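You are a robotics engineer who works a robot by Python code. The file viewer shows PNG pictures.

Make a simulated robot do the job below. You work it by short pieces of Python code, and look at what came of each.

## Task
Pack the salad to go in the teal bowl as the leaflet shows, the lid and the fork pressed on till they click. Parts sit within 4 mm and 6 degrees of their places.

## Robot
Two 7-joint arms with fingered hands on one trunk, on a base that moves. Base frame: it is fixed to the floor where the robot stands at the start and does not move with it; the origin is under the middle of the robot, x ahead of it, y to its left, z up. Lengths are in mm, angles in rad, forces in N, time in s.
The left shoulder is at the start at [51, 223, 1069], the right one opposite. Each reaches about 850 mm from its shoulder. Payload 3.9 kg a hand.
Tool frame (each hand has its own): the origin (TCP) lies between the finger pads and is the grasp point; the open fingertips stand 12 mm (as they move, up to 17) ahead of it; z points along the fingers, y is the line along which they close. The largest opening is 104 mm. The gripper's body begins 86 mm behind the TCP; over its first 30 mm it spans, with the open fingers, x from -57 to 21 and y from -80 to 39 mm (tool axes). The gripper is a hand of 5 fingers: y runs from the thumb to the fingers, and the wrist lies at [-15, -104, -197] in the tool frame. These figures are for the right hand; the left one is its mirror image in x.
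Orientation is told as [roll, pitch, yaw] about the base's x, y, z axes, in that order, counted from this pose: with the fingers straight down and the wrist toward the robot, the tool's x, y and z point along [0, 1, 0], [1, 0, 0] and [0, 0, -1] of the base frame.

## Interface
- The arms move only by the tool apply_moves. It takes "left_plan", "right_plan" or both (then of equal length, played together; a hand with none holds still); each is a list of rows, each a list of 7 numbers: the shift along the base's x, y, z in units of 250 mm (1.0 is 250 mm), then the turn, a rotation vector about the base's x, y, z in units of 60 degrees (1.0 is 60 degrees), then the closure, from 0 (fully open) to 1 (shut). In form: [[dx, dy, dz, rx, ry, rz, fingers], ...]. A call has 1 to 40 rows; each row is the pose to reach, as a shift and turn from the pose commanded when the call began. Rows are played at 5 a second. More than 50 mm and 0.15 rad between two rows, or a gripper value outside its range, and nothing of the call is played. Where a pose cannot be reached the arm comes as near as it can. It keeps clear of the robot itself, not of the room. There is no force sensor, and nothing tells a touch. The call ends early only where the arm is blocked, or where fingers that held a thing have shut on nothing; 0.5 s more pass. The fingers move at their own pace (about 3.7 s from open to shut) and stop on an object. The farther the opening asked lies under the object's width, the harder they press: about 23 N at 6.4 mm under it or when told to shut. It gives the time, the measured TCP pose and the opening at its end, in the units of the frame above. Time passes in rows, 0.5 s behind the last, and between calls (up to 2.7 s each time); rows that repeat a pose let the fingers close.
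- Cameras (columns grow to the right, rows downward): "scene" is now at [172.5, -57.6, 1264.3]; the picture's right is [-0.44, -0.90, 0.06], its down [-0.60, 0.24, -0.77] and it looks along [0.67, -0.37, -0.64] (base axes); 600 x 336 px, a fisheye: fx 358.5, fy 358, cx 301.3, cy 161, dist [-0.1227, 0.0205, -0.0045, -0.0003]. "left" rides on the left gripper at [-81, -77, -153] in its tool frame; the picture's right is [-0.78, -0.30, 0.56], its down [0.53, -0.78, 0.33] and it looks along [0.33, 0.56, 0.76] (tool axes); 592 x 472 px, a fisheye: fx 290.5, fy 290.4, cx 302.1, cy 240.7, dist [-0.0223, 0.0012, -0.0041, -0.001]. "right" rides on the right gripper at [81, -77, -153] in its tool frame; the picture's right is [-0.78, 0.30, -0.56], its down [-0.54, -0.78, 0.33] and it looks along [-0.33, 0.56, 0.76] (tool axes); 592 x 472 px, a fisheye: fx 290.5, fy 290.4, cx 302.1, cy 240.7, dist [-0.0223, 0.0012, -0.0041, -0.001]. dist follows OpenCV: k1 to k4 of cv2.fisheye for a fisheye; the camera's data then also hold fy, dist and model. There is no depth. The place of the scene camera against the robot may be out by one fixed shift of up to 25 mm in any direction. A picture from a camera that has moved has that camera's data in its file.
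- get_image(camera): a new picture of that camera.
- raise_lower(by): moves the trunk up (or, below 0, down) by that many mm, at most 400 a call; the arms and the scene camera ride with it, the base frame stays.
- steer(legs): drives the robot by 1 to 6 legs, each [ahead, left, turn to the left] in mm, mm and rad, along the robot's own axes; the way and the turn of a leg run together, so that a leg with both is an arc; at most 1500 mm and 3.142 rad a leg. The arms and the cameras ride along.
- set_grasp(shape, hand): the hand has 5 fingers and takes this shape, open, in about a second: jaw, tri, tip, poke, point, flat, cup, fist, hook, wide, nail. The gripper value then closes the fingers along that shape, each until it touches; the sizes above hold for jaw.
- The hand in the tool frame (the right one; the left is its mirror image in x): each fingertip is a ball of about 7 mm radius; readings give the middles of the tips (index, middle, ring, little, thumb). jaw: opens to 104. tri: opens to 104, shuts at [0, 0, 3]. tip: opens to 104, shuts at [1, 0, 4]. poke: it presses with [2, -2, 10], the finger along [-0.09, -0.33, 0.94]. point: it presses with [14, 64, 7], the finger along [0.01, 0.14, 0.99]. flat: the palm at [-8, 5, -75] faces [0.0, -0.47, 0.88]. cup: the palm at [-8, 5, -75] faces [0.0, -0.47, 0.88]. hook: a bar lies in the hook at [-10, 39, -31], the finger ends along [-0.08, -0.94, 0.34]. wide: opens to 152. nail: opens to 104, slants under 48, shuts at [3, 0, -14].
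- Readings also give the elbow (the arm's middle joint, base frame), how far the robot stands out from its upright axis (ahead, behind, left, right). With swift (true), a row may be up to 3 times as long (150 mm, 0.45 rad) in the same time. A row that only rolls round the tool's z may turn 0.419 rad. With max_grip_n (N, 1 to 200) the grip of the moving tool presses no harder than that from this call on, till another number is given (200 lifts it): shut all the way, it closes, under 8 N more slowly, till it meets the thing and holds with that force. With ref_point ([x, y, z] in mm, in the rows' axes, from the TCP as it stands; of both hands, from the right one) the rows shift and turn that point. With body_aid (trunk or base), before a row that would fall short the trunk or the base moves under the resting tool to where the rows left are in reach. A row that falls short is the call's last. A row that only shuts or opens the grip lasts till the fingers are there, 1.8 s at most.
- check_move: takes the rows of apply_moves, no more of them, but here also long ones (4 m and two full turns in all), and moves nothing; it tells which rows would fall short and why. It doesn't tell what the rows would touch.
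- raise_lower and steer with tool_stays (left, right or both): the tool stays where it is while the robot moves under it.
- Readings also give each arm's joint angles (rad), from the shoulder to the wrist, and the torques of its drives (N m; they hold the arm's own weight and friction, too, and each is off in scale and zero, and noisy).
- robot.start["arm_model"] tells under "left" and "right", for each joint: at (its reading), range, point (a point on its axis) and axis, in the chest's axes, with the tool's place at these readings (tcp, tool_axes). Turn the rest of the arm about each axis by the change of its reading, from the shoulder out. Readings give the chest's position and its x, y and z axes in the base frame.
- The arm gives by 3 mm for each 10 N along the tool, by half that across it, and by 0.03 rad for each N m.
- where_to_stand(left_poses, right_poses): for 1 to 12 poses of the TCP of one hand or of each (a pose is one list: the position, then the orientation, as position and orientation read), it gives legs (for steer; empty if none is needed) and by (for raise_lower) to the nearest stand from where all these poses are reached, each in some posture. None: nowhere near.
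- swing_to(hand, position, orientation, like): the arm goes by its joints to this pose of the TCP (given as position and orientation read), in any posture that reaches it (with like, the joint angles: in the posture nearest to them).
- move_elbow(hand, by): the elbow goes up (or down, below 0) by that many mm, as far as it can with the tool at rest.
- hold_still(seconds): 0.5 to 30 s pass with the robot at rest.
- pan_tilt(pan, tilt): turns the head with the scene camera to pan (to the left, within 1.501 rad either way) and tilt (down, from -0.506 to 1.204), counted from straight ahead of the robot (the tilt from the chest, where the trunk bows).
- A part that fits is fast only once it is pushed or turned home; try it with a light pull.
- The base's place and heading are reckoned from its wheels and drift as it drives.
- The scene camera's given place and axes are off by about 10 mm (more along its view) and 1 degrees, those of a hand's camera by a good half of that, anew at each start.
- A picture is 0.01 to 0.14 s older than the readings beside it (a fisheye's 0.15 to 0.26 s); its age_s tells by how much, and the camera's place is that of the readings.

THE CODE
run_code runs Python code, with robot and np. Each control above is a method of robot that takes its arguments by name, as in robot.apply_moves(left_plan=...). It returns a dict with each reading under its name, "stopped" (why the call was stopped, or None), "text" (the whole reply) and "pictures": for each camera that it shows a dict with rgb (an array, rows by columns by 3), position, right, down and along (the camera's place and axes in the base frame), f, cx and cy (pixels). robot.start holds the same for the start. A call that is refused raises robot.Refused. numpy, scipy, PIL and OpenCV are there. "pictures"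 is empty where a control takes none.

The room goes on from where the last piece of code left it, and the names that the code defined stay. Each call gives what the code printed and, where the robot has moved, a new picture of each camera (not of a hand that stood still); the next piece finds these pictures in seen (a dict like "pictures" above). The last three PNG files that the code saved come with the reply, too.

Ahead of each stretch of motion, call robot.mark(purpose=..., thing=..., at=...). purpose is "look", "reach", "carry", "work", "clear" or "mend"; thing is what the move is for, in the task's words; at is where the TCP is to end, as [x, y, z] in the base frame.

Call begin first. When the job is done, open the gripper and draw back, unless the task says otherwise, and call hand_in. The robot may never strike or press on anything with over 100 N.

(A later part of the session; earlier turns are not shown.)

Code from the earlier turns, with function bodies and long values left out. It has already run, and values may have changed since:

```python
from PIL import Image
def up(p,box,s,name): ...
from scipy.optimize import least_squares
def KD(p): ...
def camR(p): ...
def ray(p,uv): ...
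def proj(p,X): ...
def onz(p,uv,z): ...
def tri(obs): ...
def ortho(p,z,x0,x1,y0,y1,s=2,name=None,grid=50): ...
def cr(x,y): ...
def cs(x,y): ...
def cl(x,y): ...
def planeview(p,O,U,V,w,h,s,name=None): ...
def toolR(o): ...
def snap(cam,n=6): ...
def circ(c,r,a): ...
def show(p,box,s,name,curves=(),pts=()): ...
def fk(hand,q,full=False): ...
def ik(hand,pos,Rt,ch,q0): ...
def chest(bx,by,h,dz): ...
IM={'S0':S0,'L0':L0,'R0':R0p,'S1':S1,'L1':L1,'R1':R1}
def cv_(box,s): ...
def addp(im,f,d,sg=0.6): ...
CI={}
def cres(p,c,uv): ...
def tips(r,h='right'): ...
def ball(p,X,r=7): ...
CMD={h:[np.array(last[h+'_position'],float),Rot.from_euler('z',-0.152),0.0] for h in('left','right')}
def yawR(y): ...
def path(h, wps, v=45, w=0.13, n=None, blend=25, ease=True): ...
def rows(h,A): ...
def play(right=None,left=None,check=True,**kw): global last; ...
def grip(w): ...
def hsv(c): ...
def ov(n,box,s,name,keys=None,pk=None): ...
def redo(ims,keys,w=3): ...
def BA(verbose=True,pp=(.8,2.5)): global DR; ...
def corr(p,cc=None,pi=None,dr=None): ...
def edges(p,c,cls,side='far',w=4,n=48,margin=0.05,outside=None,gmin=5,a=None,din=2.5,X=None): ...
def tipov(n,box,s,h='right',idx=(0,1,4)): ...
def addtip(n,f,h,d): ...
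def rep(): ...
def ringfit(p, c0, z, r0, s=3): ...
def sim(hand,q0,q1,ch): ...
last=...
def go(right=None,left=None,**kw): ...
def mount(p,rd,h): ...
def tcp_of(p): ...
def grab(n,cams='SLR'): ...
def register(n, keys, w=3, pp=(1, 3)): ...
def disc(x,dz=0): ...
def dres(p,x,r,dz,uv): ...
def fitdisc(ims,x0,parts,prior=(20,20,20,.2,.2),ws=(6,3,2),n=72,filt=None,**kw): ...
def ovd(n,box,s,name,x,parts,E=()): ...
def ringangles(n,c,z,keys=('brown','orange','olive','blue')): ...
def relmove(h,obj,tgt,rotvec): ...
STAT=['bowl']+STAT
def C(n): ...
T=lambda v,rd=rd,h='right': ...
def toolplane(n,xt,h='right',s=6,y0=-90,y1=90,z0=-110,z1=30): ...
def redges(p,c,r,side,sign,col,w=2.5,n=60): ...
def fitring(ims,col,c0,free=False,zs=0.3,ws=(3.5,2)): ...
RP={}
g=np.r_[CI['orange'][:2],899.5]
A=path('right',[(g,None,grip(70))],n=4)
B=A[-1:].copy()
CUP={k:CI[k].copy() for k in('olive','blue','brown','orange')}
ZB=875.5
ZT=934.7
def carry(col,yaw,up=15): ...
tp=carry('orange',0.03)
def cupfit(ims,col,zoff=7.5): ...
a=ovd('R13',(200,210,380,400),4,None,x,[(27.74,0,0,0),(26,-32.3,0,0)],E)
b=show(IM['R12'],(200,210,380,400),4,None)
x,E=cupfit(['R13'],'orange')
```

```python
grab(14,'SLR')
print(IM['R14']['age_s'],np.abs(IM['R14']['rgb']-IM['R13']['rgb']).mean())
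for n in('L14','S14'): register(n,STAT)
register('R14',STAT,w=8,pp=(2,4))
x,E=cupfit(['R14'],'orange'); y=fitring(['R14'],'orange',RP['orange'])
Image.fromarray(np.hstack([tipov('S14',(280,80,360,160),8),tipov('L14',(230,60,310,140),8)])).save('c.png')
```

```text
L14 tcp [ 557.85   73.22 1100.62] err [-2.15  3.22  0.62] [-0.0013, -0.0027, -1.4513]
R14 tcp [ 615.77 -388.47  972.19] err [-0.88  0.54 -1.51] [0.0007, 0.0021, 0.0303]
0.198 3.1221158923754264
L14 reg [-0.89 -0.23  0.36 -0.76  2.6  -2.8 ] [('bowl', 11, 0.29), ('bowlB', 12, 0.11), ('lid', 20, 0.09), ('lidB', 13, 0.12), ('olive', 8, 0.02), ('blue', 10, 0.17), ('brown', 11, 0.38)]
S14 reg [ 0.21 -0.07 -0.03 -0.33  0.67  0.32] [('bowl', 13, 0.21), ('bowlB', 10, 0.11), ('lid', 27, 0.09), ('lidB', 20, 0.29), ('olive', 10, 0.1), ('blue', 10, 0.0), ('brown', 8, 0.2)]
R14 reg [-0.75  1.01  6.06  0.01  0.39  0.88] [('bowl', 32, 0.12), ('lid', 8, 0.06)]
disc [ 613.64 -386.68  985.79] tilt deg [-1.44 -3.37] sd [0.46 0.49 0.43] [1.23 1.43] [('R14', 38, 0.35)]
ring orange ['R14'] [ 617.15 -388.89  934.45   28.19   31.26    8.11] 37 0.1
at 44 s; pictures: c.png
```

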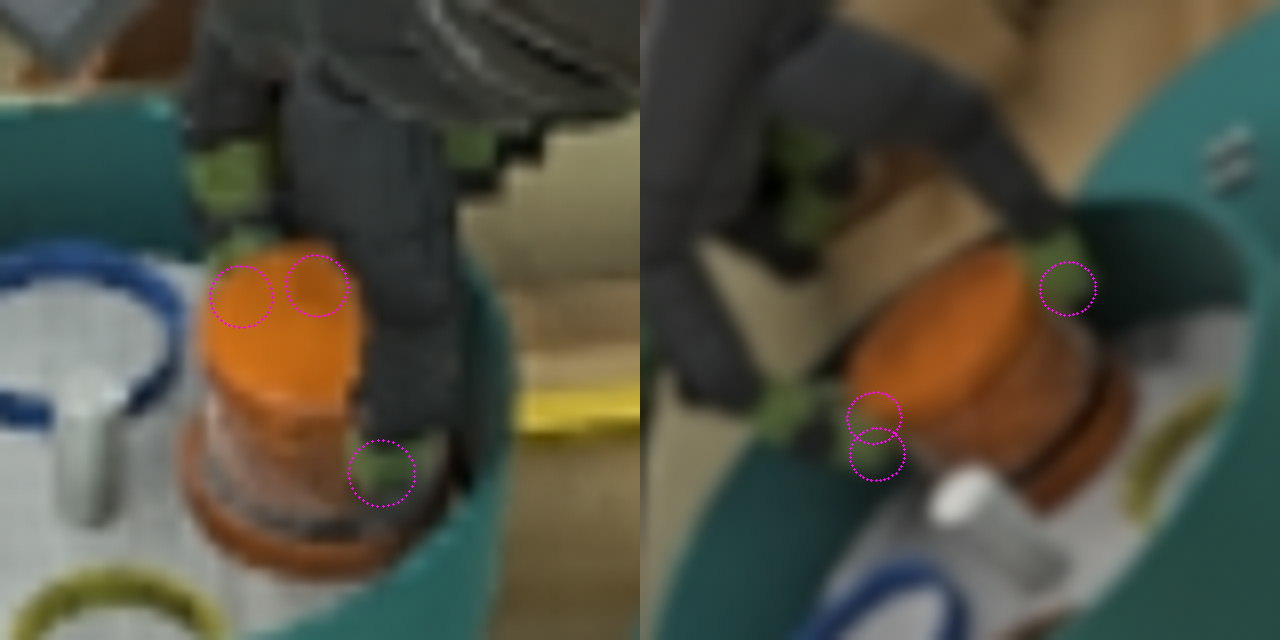

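```python
_path=path
def path(h,wps,settle=True,**kw):
    A=_path(h,wps,**kw)
    if settle and len(A)>1: A=np.vstack([A[:-1],A[-1]*.85+A[-2]*.15,A[-1]])
    return A
go(right=path('right',[(tp+[0.7,-0.3,-0.5],None,None)],n=4))
grab(15,'SLR')
for n in('L15','S15','R15'): register(n,STAT,w=5)
x,E=cupfit(['R15','L15','S15'],'orange'); y=fitring(['R15'],'orange',RP['orange'])
a=ovd('R15',(200,210,380,400),4,None,x,[(27.74,0,0,0)],E); b=show(IM['R13'],(200,210,380,400),4,None)
Image.fromarray(np.hstack([a,b])).save('a.png')
Image.fromarray(np.hstack([tipov('S15',(280,80,360,160),8),tipov('L15',(230,60,310,140),8)])).save('c.png')
```

```text
right t 45.4 cmd [ 617.35 -389.31  958.2 ] [0.0, 0.0, 0.03] err [-0.05 -0.49  0.3 ] ori [0.001, -0.002, 0.032] w 47.3 stopped None
   q [1.306, 0.607, -1.293, 1.651, 0.862, -1.253, 0.862] tq [16.69, 0.78, 5.58, 0.22, -0.4, 0.63, 0.14]
   tips [[8.9, 31.0, 3.5], [-8.9, 29.7, 3.7], [-25.7, -3.5, -65.4], [-37.0, -6.1, -70.8], [0.0, -33.3, 2.8]]
L15 tcp [ 557.5    73.09 1100.86] err [-2.5   3.09  0.86] [-0.0009, -0.0028, -1.4516]
R15 tcp [ 616.04 -389.28  960.5 ] err [-1.31  0.03  2.3 ] [-0.0007, -0.0018, 0.0287]
L15 reg [-0.83 -0.04  0.38 -0.79  2.23 -2.56] [('bowl', 13, 0.29), ('bowlB', 13, 0.1), ('lid', 20, 0.09), ('lidB', 13, 0.08), ('olive', 8, 0.11), ('blue', 10, 0.17), ('brown', 11, 0.28)]
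S15 reg [ 0.3  -0.1  -0.1  -0.22  0.53  0.34] [('bowl', 10, 0.21), ('bowlB', 11, 0.11), ('lid', 27, 0.08), ('lidB', 20, 0.3), ('olive', 10, 0.09), ('blue', 10, 0.01), ('brown', 8, 0.25)]
R15 reg [-0.18  1.11  0.03  1.53  1.5   1.29] [('bowl', 30, 0.14), ('lid', 8, 0.08)]
disc [ 614.72 -387.38  968.63] tilt deg [-1.73 -0.67] sd [0.26 0.27 0.29] [0.74 0.8 ] [('R15', 41, 0.18), ('L15', 37, 0.12), ('S15', 17, 0.23)]
ring orange ['R15'] [ 615.85 -388.72  934.54   28.4    31.38    8.11] 22 0.1
at 45 s; pictures: scene, right, a.png, c.png
```

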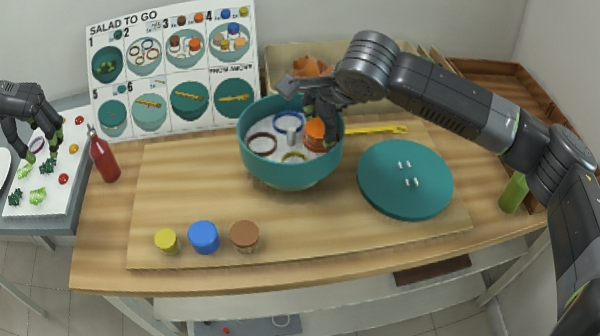

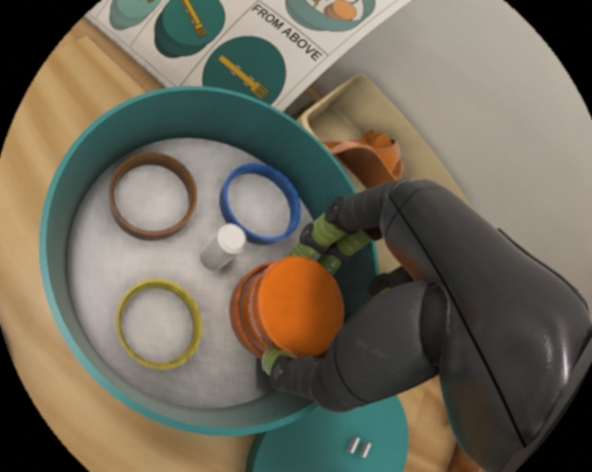

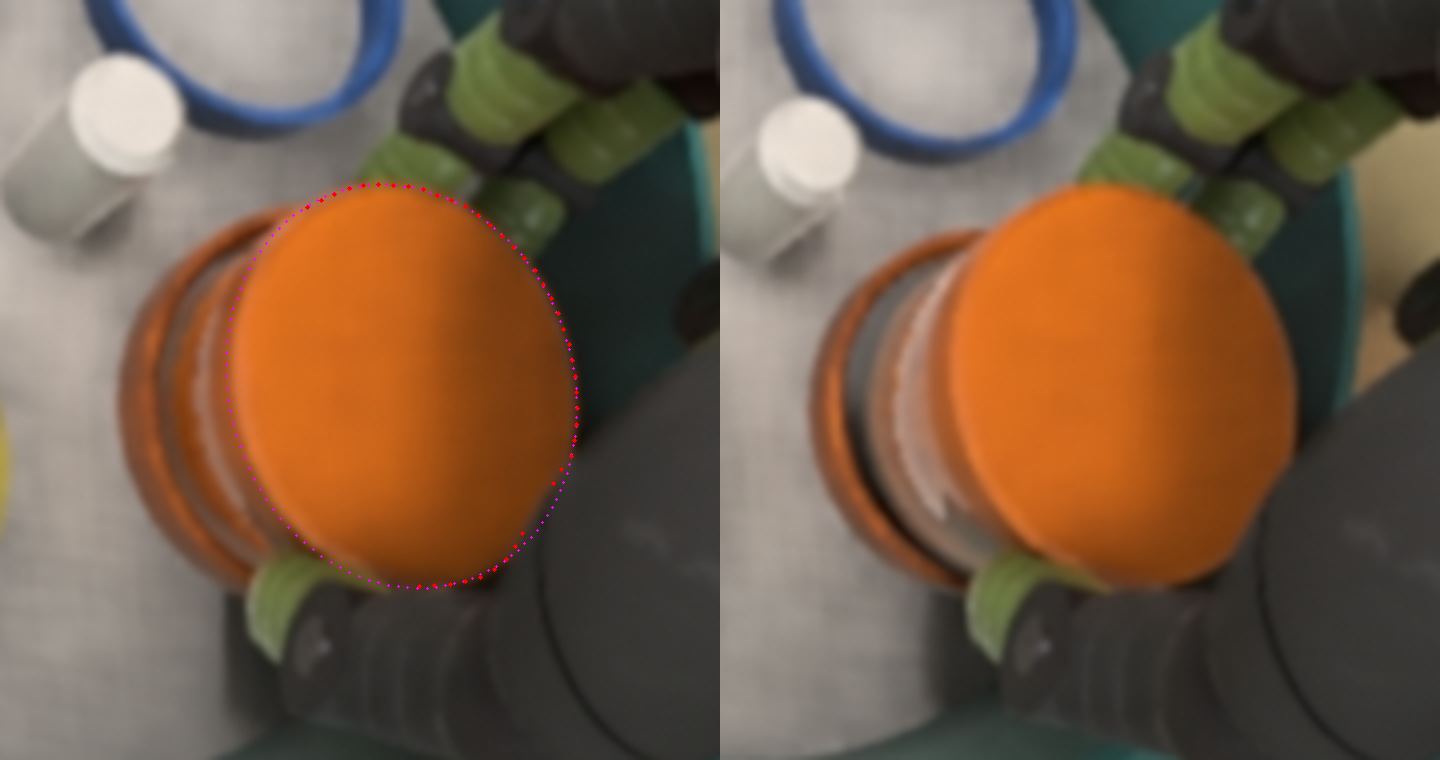

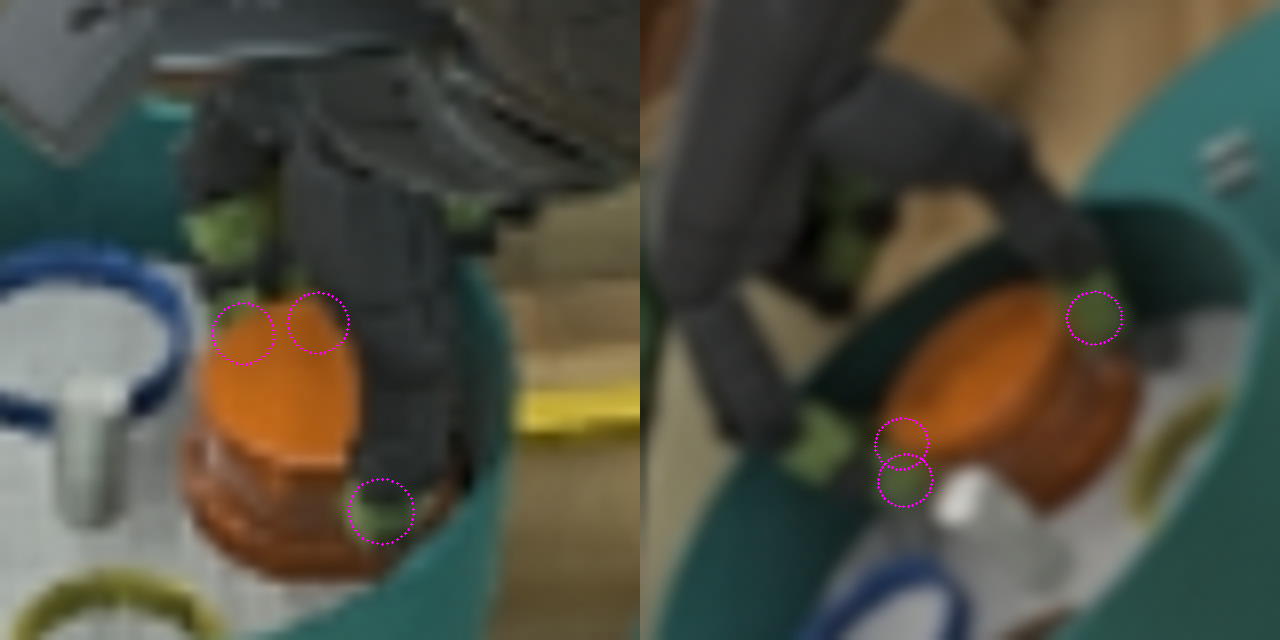

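```python
def release(w,thing):
    robot.mark(purpose='clear',thing=thing,at=(CMD['right'][0]+[0,0,60]).tolist())
    go(right=_path('right',[(CMD['right'][0],None,grip(w))],n=1))
def tocup(col,yaw,w,zh=932):
    c=CMD['right'][0]; t=CUP[col]
    robot.mark(purpose='reach',thing=col+' cup',at=[t[0],t[1],t[2]-8.3])
    go(right=path('right',[([c[0],c[1],1020],None,None),([t[0],t[1],1015],yaw,grip(w)),([t[0],t[1],zh],None,None)],v=38,w=0.12,blend=30))
release(65,'orange cup')
tocup('brown',0.2,68)
grab(16,'SLR')
for n in('L16','S16','R16'): register(n,STAT,w=5)
x,E=fitdisc(['R16','L16','S16'],np.r_[RP['orange'][:2],967,0,0],[(27.74,0,'orange','far')],prior=(5,5,3,.05,.05),ws=(4,2),outside='any')
ov('R16',(150,0,520,472),2.5,'a.png',STAT,[]);
```

```text
right t 46.9 cmd [ 617.35 -389.31  958.2 ] [0.0, 0.0, 0.03] err [-0.35  0.71  0.2 ] ori [0.001, 0.0, 0.032] w 64.4 stopped None
   q [1.304, 0.606, -1.293, 1.649, 0.862, -1.253, 0.862] tq [18.24, 1.02, 6.22, 0.28, -0.63, 0.68, 0.17]
   tips [[9.6, 39.3, 3.5], [-9.3, 39.1, 3.8], [-24.5, -6.2, -57.5], [-36.8, -8.0, -63.7], [0.1, -40.6, 2.8]]
right t 49.9 cmd [ 478.26 -218.17  932.  ] [0.0, 0.0, 0.2] err [ 0.84 -0.03  0.3 ] ori [-0.002, 0.003, 0.198] w 66.8 stopped None
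   q [1.258, 0.363, -1.463, 2.04, 0.667, -1.508, 1.271] tq [14.84, -0.1, 5.49, 0.65, -0.84, 0.37, 0.22]
   tips [[9.3, 41.1, 4.0], [-9.1, 41.6, 4.0], [-25.7, -7.1, -56.0], [-35.9, -7.9, -61.7], [-0.2, -42.1, 2.6]]
L16 tcp [ 557.77   73.3  1100.74] err [-2.23  3.3   0.74] [-0.0012, -0.0029, -1.4514]
R16 tcp [ 477.13 -217.16  931.68] err [-1.14  1.01 -0.32] [-0.0009, 0.0066, 0.1953]
L16 reg [-0.91 -0.12  0.34 -0.98  2.55 -1.72] [('bowl', 21, 0.12), ('bowlB', 7, 0.16), ('lid', 13, 0.06), ('olive', 8, 0.07), ('blue', 9, 0.23), ('brown', 9, 0.4)]
S16 reg [ 0.11 -0.05 -0.04 -0.55  0.78  0.42] [('bowl', 22, 0.24), ('lid', 8, 0.11), ('lidB', 12, 0.25), ('olive', 4, 0.18)]
R16 reg [-0.33 -0.42  2.02 -0.14  1.01  2.22] [('bowl', 12, 0.07), ('olive', 11, 0.17), ('blue', 12, 0.16), ('brown', 10, 0.17)]
disc [ 615.17 -388.04  968.47] tilt deg [-1.22 -0.21] sd [0.56 0.43 0.44] [1.31 1.28] [('L16', 37, 0.09), ('S16', 36, 0.25)]
at 50 s; pictures: scene, right, a.png
```

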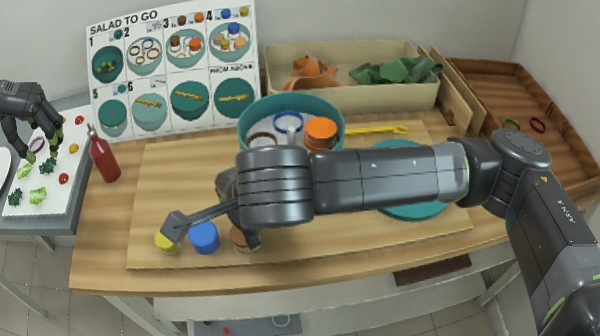

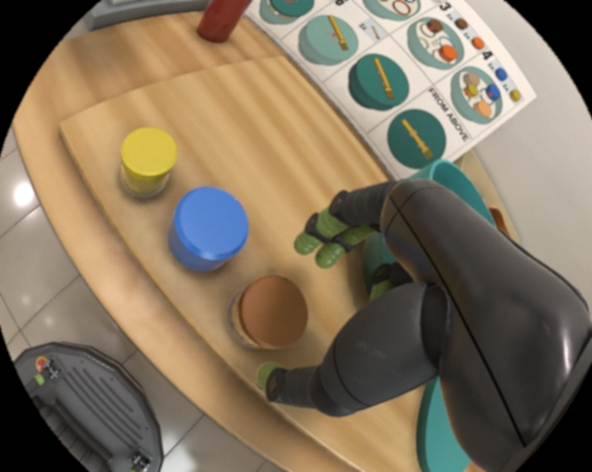

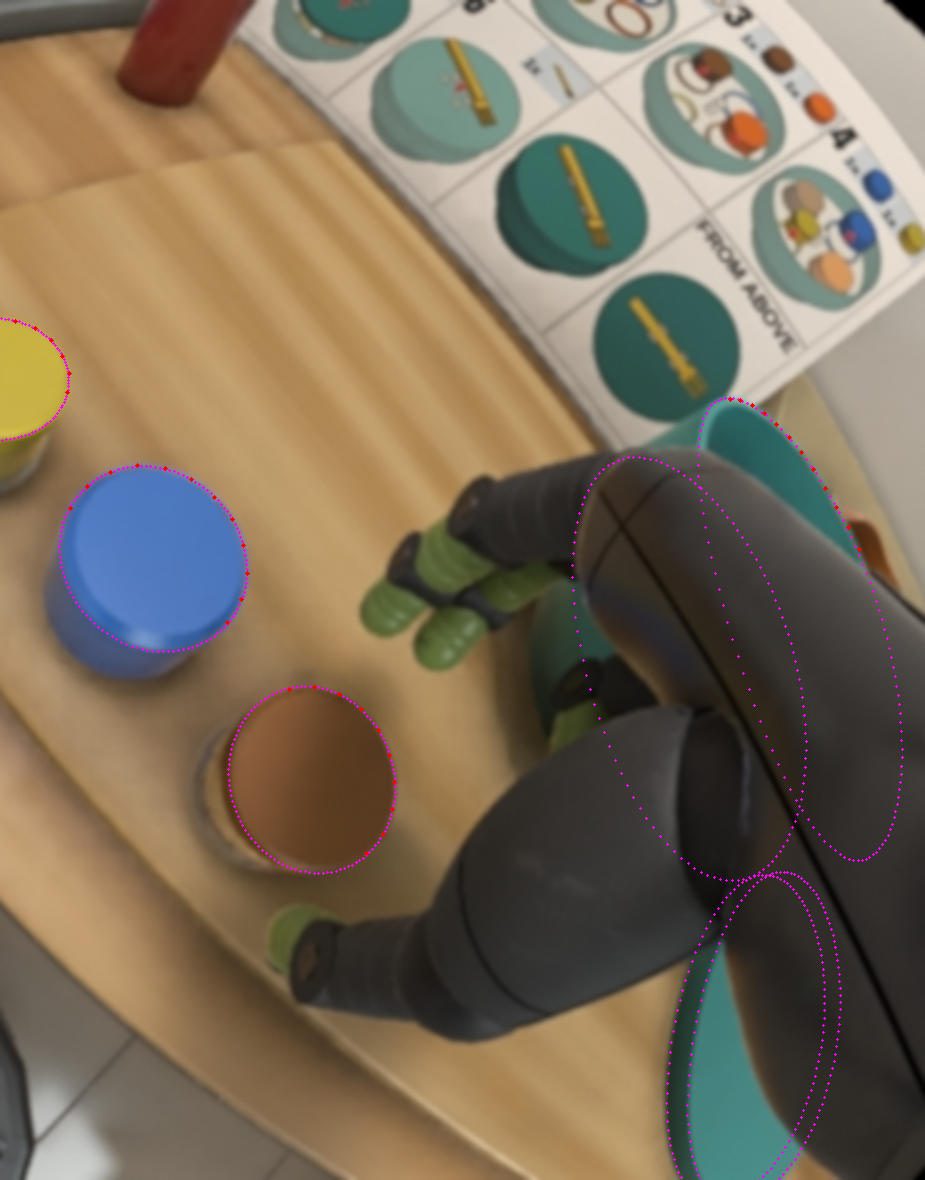

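```python
ZB=874.5; ZT=934.9
def pickcup(col,w0,dz=8.3):
    t=CUP[col]; g=np.r_[t[:2],t[2]-dz]
    A=_path('right',[(g,None,grip(w0))],n=3); B=A[-1:].copy(); B[:,6]=grip(2*t[3]-16)
    go(right=np.vstack([A,B]),max_grip_n=10); STAT.remove(col)
pickcup('brown',62); grab(17,'R')
assert 36<last['right_gripper_width']<50
RP['brown'][:2]=[633.0,-284.6]
tp=carry('brown',-0.2)
grab(18,'SLR')
for n in('L18','S18','R18'): register(n,STAT,w=6)
x,E=cupfit(['R18','L18','S18'],'brown'); y=fitring(['R18'],'brown',RP['brown']); fitring(['R18'],'olive',np.r_[RP['olive'][:2],ZT]);fitring(['R18'],'blue',RP['blue'])
a=ovd('R18',(200,210,380,400),4,None,x,[(24.3,0,0,0),(22.7,-33,0,0)],E); b=show(IM['R17'],(200,210,380,400),4,None)
Image.fromarray(np.hstack([a,b])).save('a.png')
```

```text
right t 52.2 cmd [ 478.26 -218.17  899.29] [0.0, 0.0, 0.2] err [ 0.54 -0.23  0.91] ori [0.0, 0.003, 0.198] w 38.9 stopped None
   q [1.199, 0.37, -1.503, 2.016, 0.59, -1.461, 1.278] tq [15.05, -0.04, 5.46, 0.95, -0.68, 0.27, 0.17]
   tips [[9.3, 25.5, 4.7], [-9.2, 27.4, 4.3], [-24.4, -7.5, -61.2], [-37.0, -6.5, -66.8], [-0.3, -28.0, 3.2]]
R17 tcp [ 476.16 -216.78  900.35] err [-2.1   1.39  1.06] [-0.0017, 0.004, 0.1957]
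right t 55.3 cmd [ 633.   -284.6   974.69] [0.0, 0.0, -0.2] err [-0.1  -0.5  -0.09] ori [-0.001, 0.0, -0.201] w 39.5 stopped None
   q [1.384, 0.278, -1.356, 1.501, 0.749, -1.485, 1.218] tq [18.9, -0.46, 5.72, -0.12, -0.84, 0.49, 0.13]
   tips [[9.3, 25.5, 4.7], [-9.2, 27.4, 4.3], [-25.9, -4.6, -66.0], [-36.5, -6.1, -70.1], [1.5, -27.7, 2.7]]
L18 tcp [ 557.78   73.21 1100.84] err [-2.22  3.21  0.84] [-0.0011, -0.0028, -1.4515]
R18 tcp [ 632.62 -283.42  976.36] err [-0.38  1.18  1.67] [-0.0026, 0.0021, -0.1998]
L18 reg [-0.73 -0.43  0.17 -0.14  3.4  -2.49] [('bowl', 10, 0.11), ('bowlB', 12, 0.16), ('lid', 20, 0.07), ('lidB', 12, 0.22), ('olive', 8, 0.1), ('blue', 10, 0.34)]
S18 reg [ 0.23 -0.09 -0.16 -0.3   0.65  0.53] [('bowl', 7, 0.37), ('bowlB', 11, 0.18), ('lid', 27, 0.11), ('lidB', 16, 0.26), ('olive', 10, 0.08), ('blue', 10, 0.03)]
R18 reg [-0.19 -0.21 -0.13 -0.08  0.21 -0.09] [('bowl', 6, 0.09), ('lid', 7, 0.05)]
disc [ 632.   -284.53  983.91] tilt deg [-1.14  1.19] sd [0.38 0.43 0.5 ] [1.12 1.  ] [('R18', 36, 0.22), ('L18', 25, 0.13)]
ring brown ['R18'] [ 633.01 -284.53  934.75   24.77   27.31    7.98] 22 0.15
ring olive ['R18'] [ 571.38 -328.73  934.9    20.1    23.43    6.35] 10 0.08
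ring blue ['R18'] [ 676.59 -344.35  934.94   25.51   29.79    6.72] 23 0.16
at 55 s; pictures: scene, right, a.png
```

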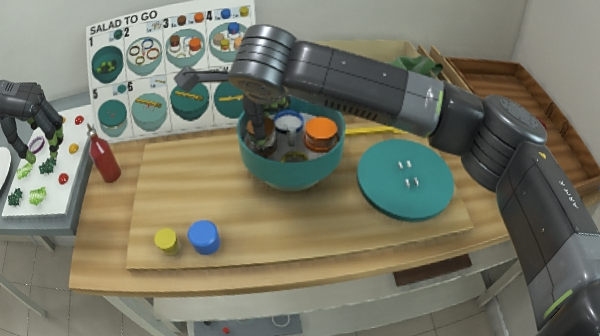

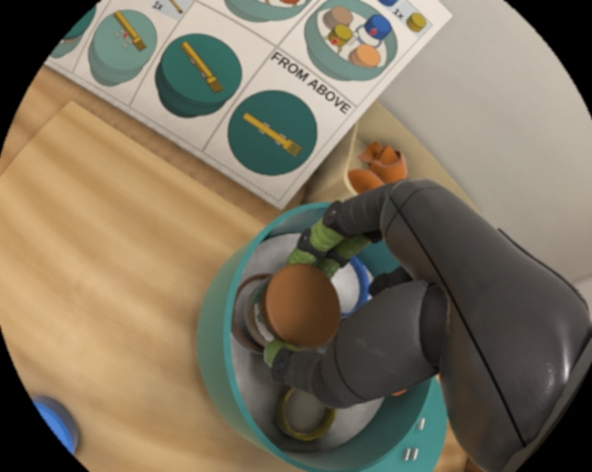

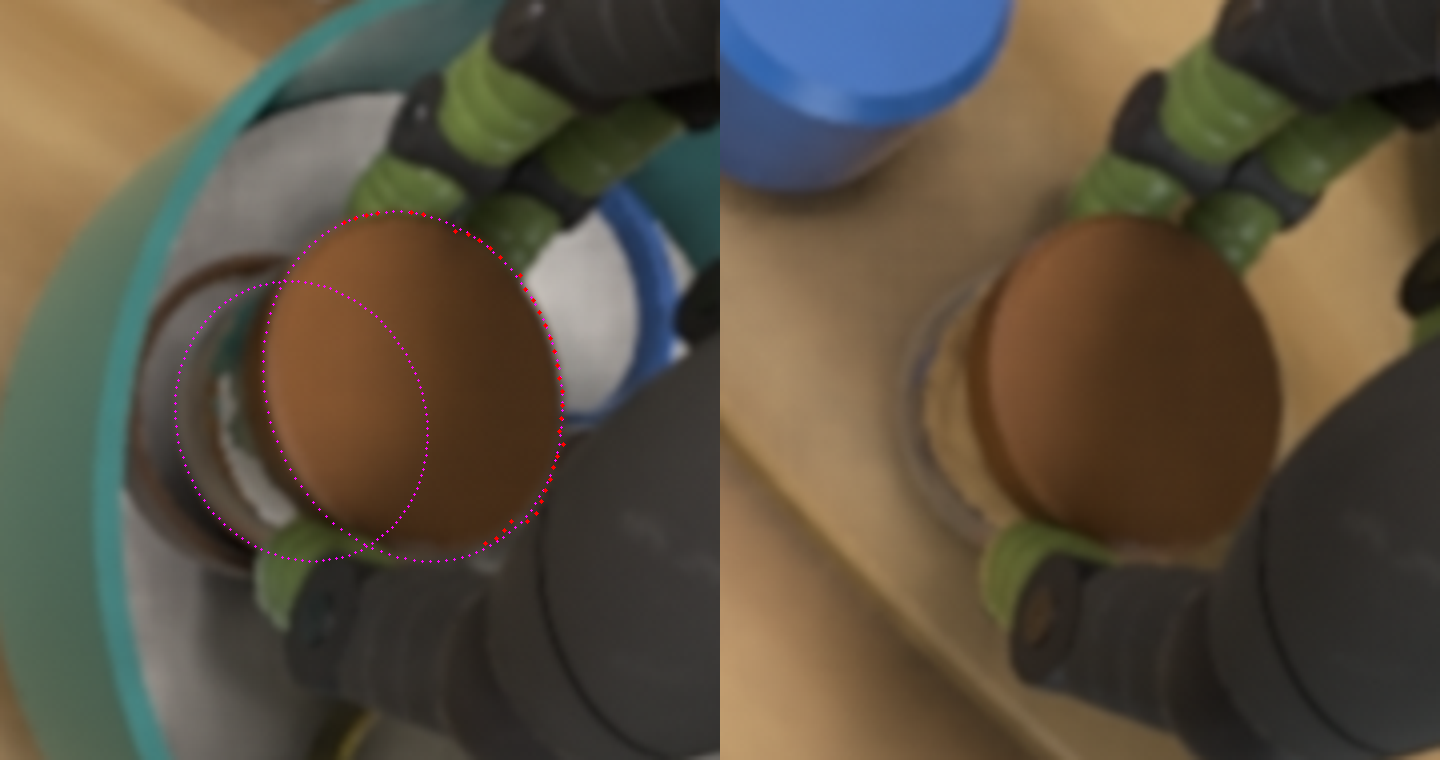

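```python
go(right=path('right',[(tp+[0.8,0,-0.8],None,None)],n=3))
grab(19,'SLR')
for n in('L19','S19','R19'): register(n,STAT,w=5)
x,E=cupfit(['R19','L19'],'brown')
a=ovd('R19',(200,210,380,400),4,None,x,[(24.3,0,0,0)],E); b=show(IM['R18'],(200,210,380,400),4,None)
Image.fromarray(np.hstack([a,b])).save('a.png')
```

```text
right t 56.3 cmd [ 633.8  -284.6   958.89] [0.0, 0.0, -0.2] err [ 1.3  -0.4   0.21] ori [0.0, 0.0, -0.199] w 39.5 stopped None
   q [1.358, 0.276, -1.367, 1.491, 0.724, -1.461, 1.225] tq [18.46, -0.4, 5.77, 0.41, -0.75, 0.45, 0.24]
   tips [[9.3, 25.5, 4.7], [-9.2, 27.4, 4.3], [-25.9, -4.6, -66.0], [-36.5, -6.1, -70.1], [1.5, -27.7, 2.7]]
L19 tcp [ 557.74   73.07 1100.74] err [-2.26  3.07  0.74] [-0.0012, -0.0028, -1.4518]
R19 tcp [ 634.23 -282.35  959.66] err [0.43 2.25 0.77] [-0.0012, 0.002, -0.2003]
L19 reg [-0.6  -0.37  0.23 -0.34  2.73 -2.69] [('bowl', 12, 0.25), ('bowlB', 12, 0.22), ('lid', 20, 0.09), ('lidB', 13, 0.13), ('olive', 8, 0.16), ('blue', 10, 0.34)]
S19 reg [ 0.24 -0.13 -0.19 -0.24  0.42  0.57] [('bowl', 5, 0.33), ('bowlB', 11, 0.14), ('lid', 17, 0.1), ('lidB', 15, 0.24), ('olive', 10, 0.09), ('blue', 10, 0.03)]
R19 reg [-0.64 -0.85  0.42  0.04 -0.04 -1.05] [('bowl', 6, 0.2), ('lid', 4, 0.18)]
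disc [ 633.99 -285.14  966.83] tilt deg [-1.58  2.79] sd [0.26 0.39 0.42] [1.11 0.91] [('R19', 34, 0.2), ('L19', 26, 0.11)]
at 56 s; pictures: scene, right, a.png
```

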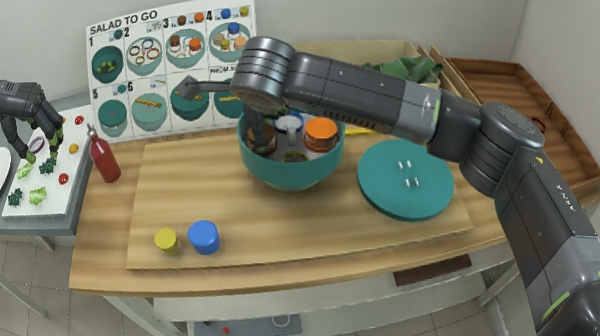

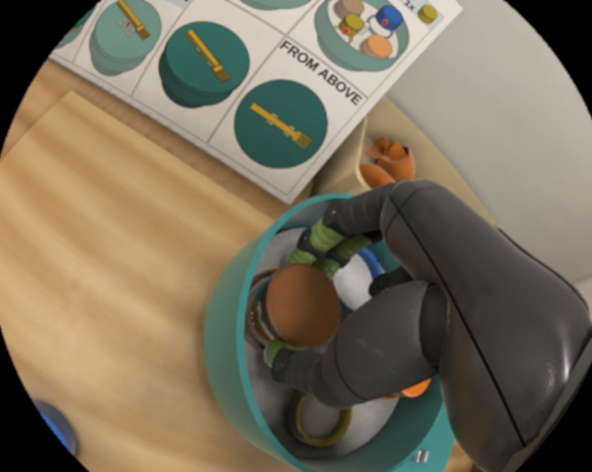

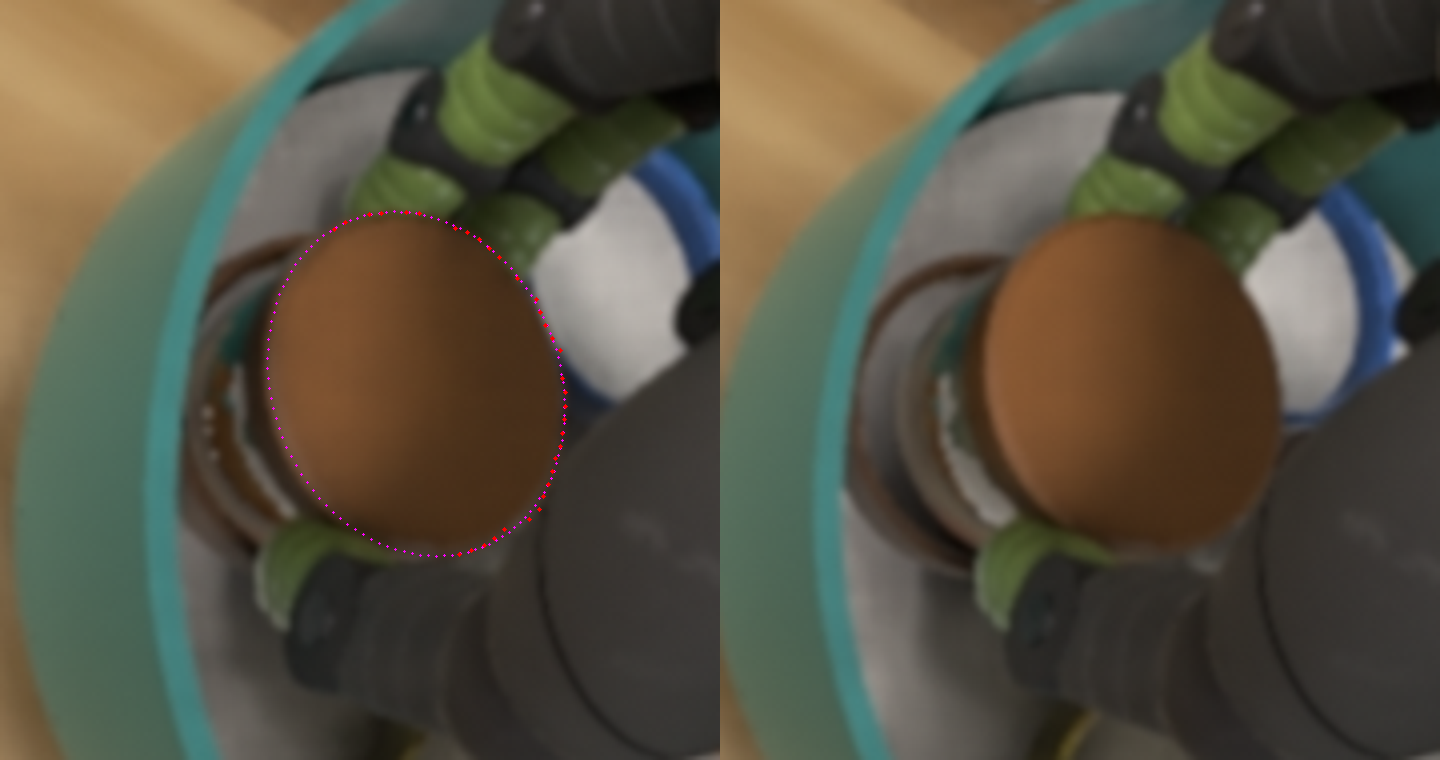

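```python
release(58,'brown cup')
tocup('blue',0.5,68)
grab(20,'SLR')
for n in('L20','S20','R20','R17','R12'): register(n,STAT,w=5)
x,E=fitdisc(['L20','S20'],np.r_[RP['brown'][:2],967,0,0],[(24.3,0,'brown','far')],prior=(5,5,3,.05,.05),ws=(4,2),outside='any')
E=[(C(n),edges(C(n),np.r_[CUP['blue'][:2],ZB+1,24.5],'blue','near',w=4,n=60,outside='any')) for n in('R11','R12','R16','R17','R20','L11','L13','S13')]
s=least_squares(lambda y:np.concatenate([cres(p,np.r_[CUP['blue'][:2],y],e) for p,e in E if len(e)]),[876,24.5],loss='soft_l1',f_scale=.3); print('blue bottom z,r',s.x)
ov('R20',(100,100,450,472),2.5,'a.png',STAT,[]);
```

```text
right t 57.8 cmd [ 633.8  -284.6   958.89] [0.0, 0.0, -0.2] err [ 1.1  -0.3   0.11] ori [0.0, 0.0, -0.199] w 57.9 stopped None
   q [1.358, 0.276, -1.367, 1.491, 0.724, -1.461, 1.225] tq [18.91, -0.26, 5.44, 0.33, -0.81, 0.34, 0.18]
   tips [[9.0, 36.6, 3.6], [-9.3, 36.1, 3.4], [-24.3, -8.0, -57.8], [-37.7, -7.6, -62.9], [1.2, -37.6, 2.9]]
right t 60.8 cmd [ 495.51 -150.32  932.  ] [0.0, 0.0, 0.5] err [-0.91 -0.48  0.8 ] ori [-0.003, 0.0, 0.498] w 68.1 stopped None
   q [1.272, 0.227, -1.45, 1.859, 0.754, -1.323, 0.976] tq [15.75, -0.7, 5.79, 0.45, -0.69, 0.64, 0.22]
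   tips [[9.1, 40.3, 5.0], [-7.5, 40.6, 3.6], [-25.4, -6.7, -55.1], [-36.9, -7.3, -62.7], [0.5, -40.1, 3.0]]
L20 tcp [ 557.77   73.2  1100.74] err [-2.23  3.2   0.74] [-0.0011, -0.0028, -1.4515]
R20 tcp [ 494.79 -150.22  932.25] err [-0.73  0.1   0.25] [-0.0013, 0.0023, 0.4981]
L20 reg [-0.93 -0.25  0.27 -1.02  2.69 -1.14] [('bowl', 21, 0.17), ('bowlB', 5, 0.18), ('lid', 11, 0.02), ('olive', 8, 0.28), ('blue', 10, 0.16)]
S20 reg [ 0.14 -0.01 -0.02 -0.68  0.83  0.67] [('bowl', 21, 0.18), ('lidB', 15, 0.19), ('olive', 5, 0.19), ('blue', 4, 0.51)]
R20 reg [-0.86  0.17  2.29 -0.96 -0.78  1.47] [('olive', 11, 0.29), ('blue', 12, 0.28)]
R17 reg [-0.16 -0.76  0.31  1.33  2.58  2.11] [('bowl', 17, 0.11), ('olive', 11, 0.1), ('blue', 12, 0.2)]
R12 reg [-0.59 -0.17 -0.49 -0.42  0.22  0.64] [('bowl', 22, 0.2), ('blue', 6, 0.28)]
disc [ 633.68 -285.93  965.52] tilt deg [-0.39 -0.53] sd [0.63 0.78 0.8 ] [1.94 1.62] [('L20', 34, 0.11), ('S20', 3, 0.11)]
blue bottom z,r [874.35  24.49]
at 61 s; pictures: scene, right, a.png
```

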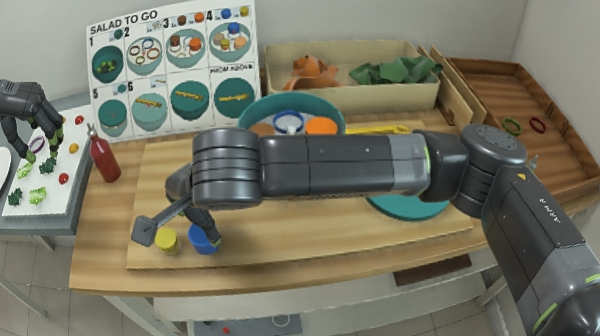

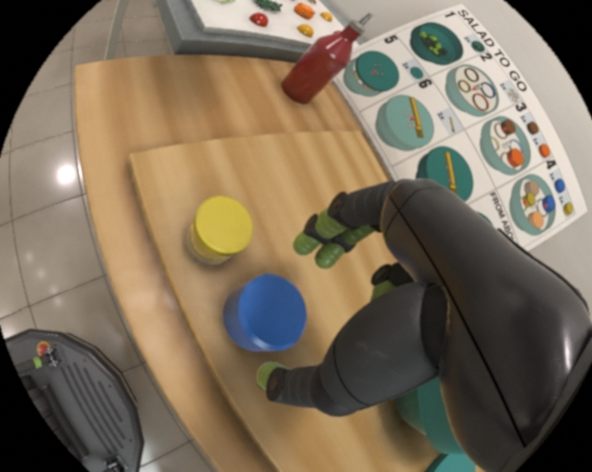

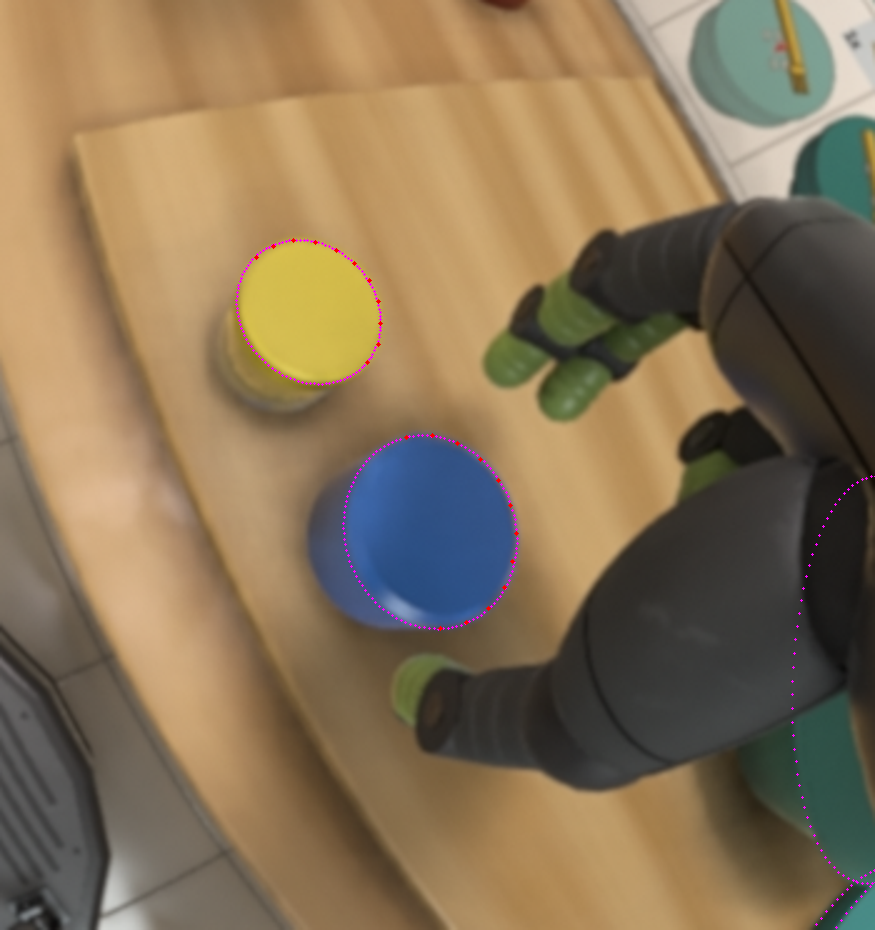

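```python
pickcup('blue',64,6.3); grab(21,'R')
assert 38<last['right_gripper_width']<53
RP['blue'][:2]=[677.1,-344.7]
tp=carry('blue',1.45)
grab(22,'SLR')
for n in('L22','S22','R22'): register(n,STAT,w=6)
bp=[(25.5,0,'blue','far'),(24.5,-31.3,'blue','near')]
x,E=fitdisc(['R22','L22','S22'],np.r_[IM['R22']['rd']['right_position']+[0,0,6],0,0],bp,prior=(5,5,1,.03,.03),ws=(4,2),outside='any')
print('bottom',disc(x,-31.3)(0,np.array([0.])))
y=fitring(['R22'],'blue',RP['blue']); y2=fitring(['R22'],'olive',np.r_[RP['olive'][:2],ZT])
a=ovd('R22',(200,210,380,400),4,None,x,bp,E); b=show(IM['R21'],(200,210,380,400),4,None)
Image.fromarray(np.hstack([a,b])).save('a.png')
```

```text
right t 63.1 cmd [ 495.51 -150.32  899.4 ] [0.0, 0.0, 0.5] err [-0.41 -0.38  1.1 ] ori [-0.003, 0.002, 0.498] w 44.8 stopped None
   q [1.223, 0.227, -1.501, 1.827, 0.689, -1.264, 0.986] tq [15.97, -0.97, 6.02, 0.92, -0.66, 0.63, 0.2]
   tips [[9.0, 29.2, 4.2], [-7.8, 30.3, 4.9], [-24.3, -7.0, -59.2], [-35.9, -6.8, -65.8], [1.3, -29.9, 3.3]]
R21 tcp [ 494.03 -148.75  899.19] err [-1.48  1.57 -0.2 ] [-0.0029, 0.0046, 0.4994]
right t 67.2 cmd [ 677.1 -344.7  974.8] [0.0, 0.0, 1.45] err [ 0.5 -1.  -0.3] ori [0.001, 0.001, 1.447] w 43.7 stopped None
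   q [1.447, 0.108, -1.065, 0.464, 1.688, -1.471, -1.307] tq [22.52, 0.23, 2.85, 1.42, 0.71, 0.26, 0.21]
   tips [[9.0, 29.2, 4.2], [-8.5, 29.0, 3.6], [-25.1, -5.0, -66.0], [-37.1, -6.1, -71.9], [0.3, -29.9, 2.0]]
L22 tcp [ 557.76   73.21 1100.73] err [-2.24  3.21  0.73] [-0.0012, -0.0028, -1.4514]
R22 tcp [ 677.69 -345.77  975.07] err [ 0.59 -1.07  0.27] [-0.0013, 0.0032, 1.4459]
L22 reg [-0.55 -0.02  0.15 -0.7   2.18 -3.12] [('bowl', 11, 0.13), ('bowlB', 10, 0.24), ('lid', 20, 0.11), ('lidB', 13, 0.11), ('olive', 10, 0.12)]
S22 reg [ 0.26 -0.11 -0.15 -0.26  0.52  0.65] [('bowl', 15, 0.21), ('bowlB', 11, 0.11), ('lid', 21, 0.1), ('lidB', 19, 0.22), ('olive', 10, 0.1)]
R22 reg [-2.3   2.59  0.65  1.17  1.92  2.87] [('bowl', 36, 0.09), ('olive', 11, 0.16)]
disc [ 675.95 -343.48  981.34] tilt deg [-0.08  0.37] sd [0.29 0.2  0.14] [0.59 0.81] [('R22', 43, 0.34), ('R22', 18, 0.24), ('L22', 18, 0.07), ('L22', 26, 0.39), ('S22', 35, 0.4), ('S22', 30, 0.27)]
bottom [[ 675.75 -343.52  950.04]]
ring blue ['R22'] [ 677.23 -344.43  934.91   26.14   29.26    6.7 ] 9 0.1
ring olive ['R22'] [ 572.07 -328.42  934.84   20.01   22.85    6.36] 94 0.19
at 67 s; pictures: scene, right, a.png
```

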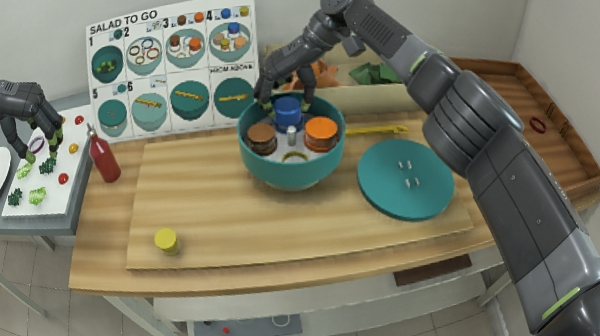

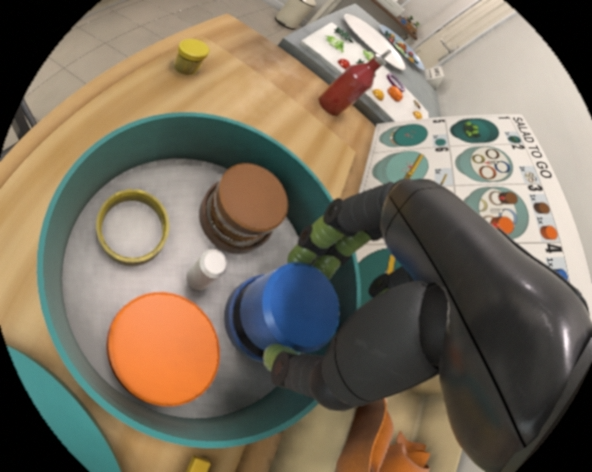

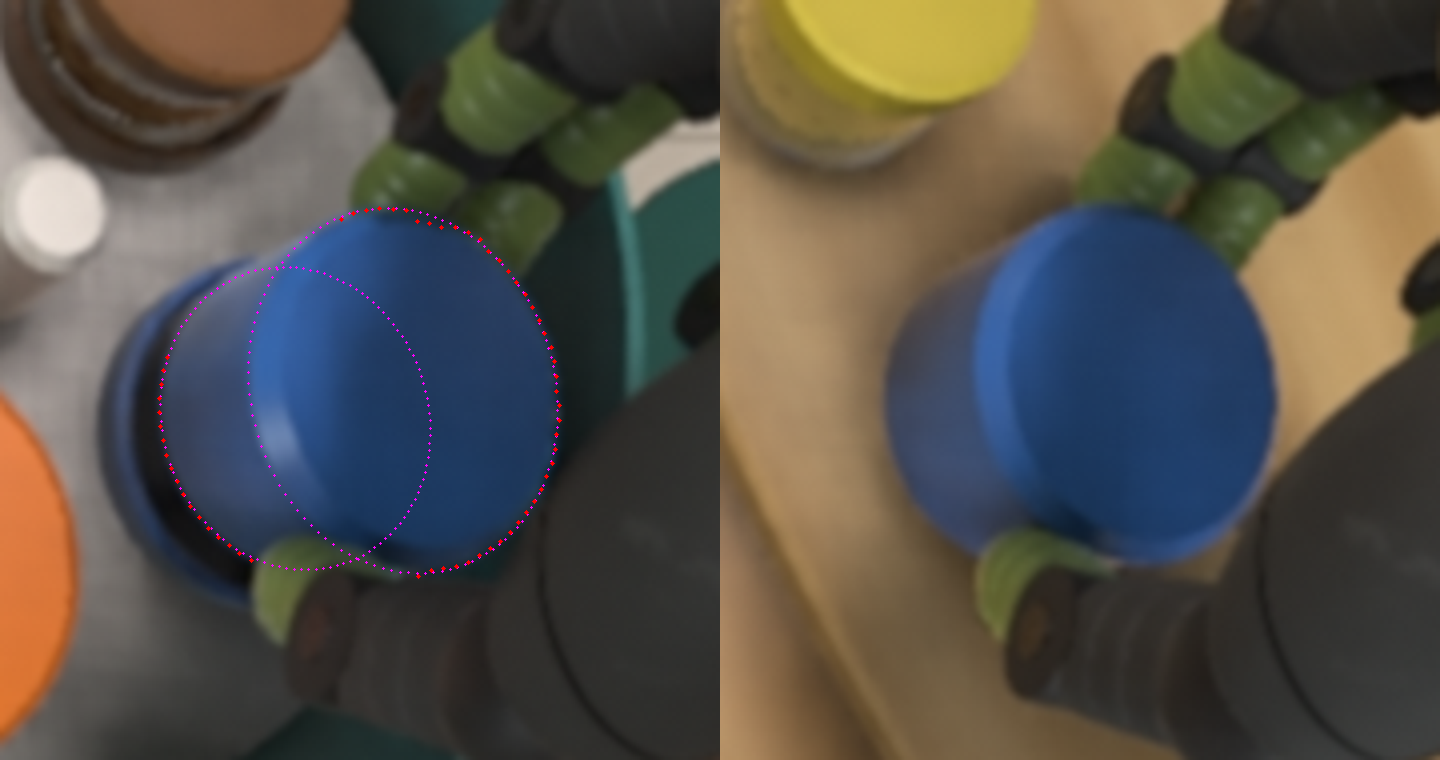

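```python
RP['olive']=np.array([572.1,-328.5,ZT])
go(right=path('right',[(tp+[1.1,-0.8,10],None,None),(tp+[1.1,-0.8,-0.8],None,None)],n=3,blend=0,ease=False))
grab(23,'SLR')
for n in('L23','S23','R23'): register(n,STAT,w=5)
x,E=fitdisc(['R23','L23','S23'],np.r_[IM['R23']['rd']['right_position']+[0,0,6],0,0],bp[:1],prior=(5,5,1,.03,.03),ws=(4,2),outside='any')
a=ovd('R23',(200,210,380,400),4,None,x,bp[:1],E); b=show(IM['R22'],(200,210,380,400),4,None)
Image.fromarray(np.hstack([a,b])).save('a.png')
```

```text
right t 68.2 cmd [ 678.2 -345.5  959. ] [0.0, 0.0, 1.45] err [-0.2  0.   1.6] ori [0.001, 0.003, 1.444] w 43.4 stopped None
   q [1.433, 0.091, -1.059, 0.419, 1.681, -1.457, -1.346] tq [22.0, 0.06, 2.53, 1.3, 0.51, 0.13, 0.12]
   tips [[9.0, 29.2, 4.2], [-8.5, 29.0, 3.6], [-25.0, -4.6, -65.2], [-37.1, -6.1, -71.9], [0.2, -29.7, 2.7]]
L23 tcp [ 557.66   73.08 1100.84] err [-2.34  3.08  0.84] [-0.001, -0.0028, -1.4518]
R23 tcp [ 678.73 -347.35  960.46] err [ 0.53 -1.85  1.46] [-0.0008, 0.0028, 1.4441]
L23 reg [-0.48 -0.31  0.14 -0.16  2.32 -2.77] [('bowl', 11, 0.09), ('bowlB', 11, 0.2), ('lid', 20, 0.12), ('lidB', 13, 0.18), ('olive', 10, 0.23)]
S23 reg [ 0.35 -0.14 -0.28 -0.29  0.53  0.86] [('bowl', 14, 0.26), ('bowlB', 11, 0.1), ('lid', 17, 0.15), ('lidB', 19, 0.26), ('olive', 10, 0.13)]
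R23 reg [-2.99  2.62  1.52  0.9   2.76  3.94] [('bowl', 36, 0.11), ('olive', 11, 0.14)]
disc [ 676.12 -345.62  966.92] tilt deg [1.95 0.14] sd [0.52 0.31 0.25] [0.97 1.19] [('R23', 30, 0.31), ('L23', 19, 0.4), ('S23', 36, 0.29)]
at 68 s; pictures: scene, right, a.png
```

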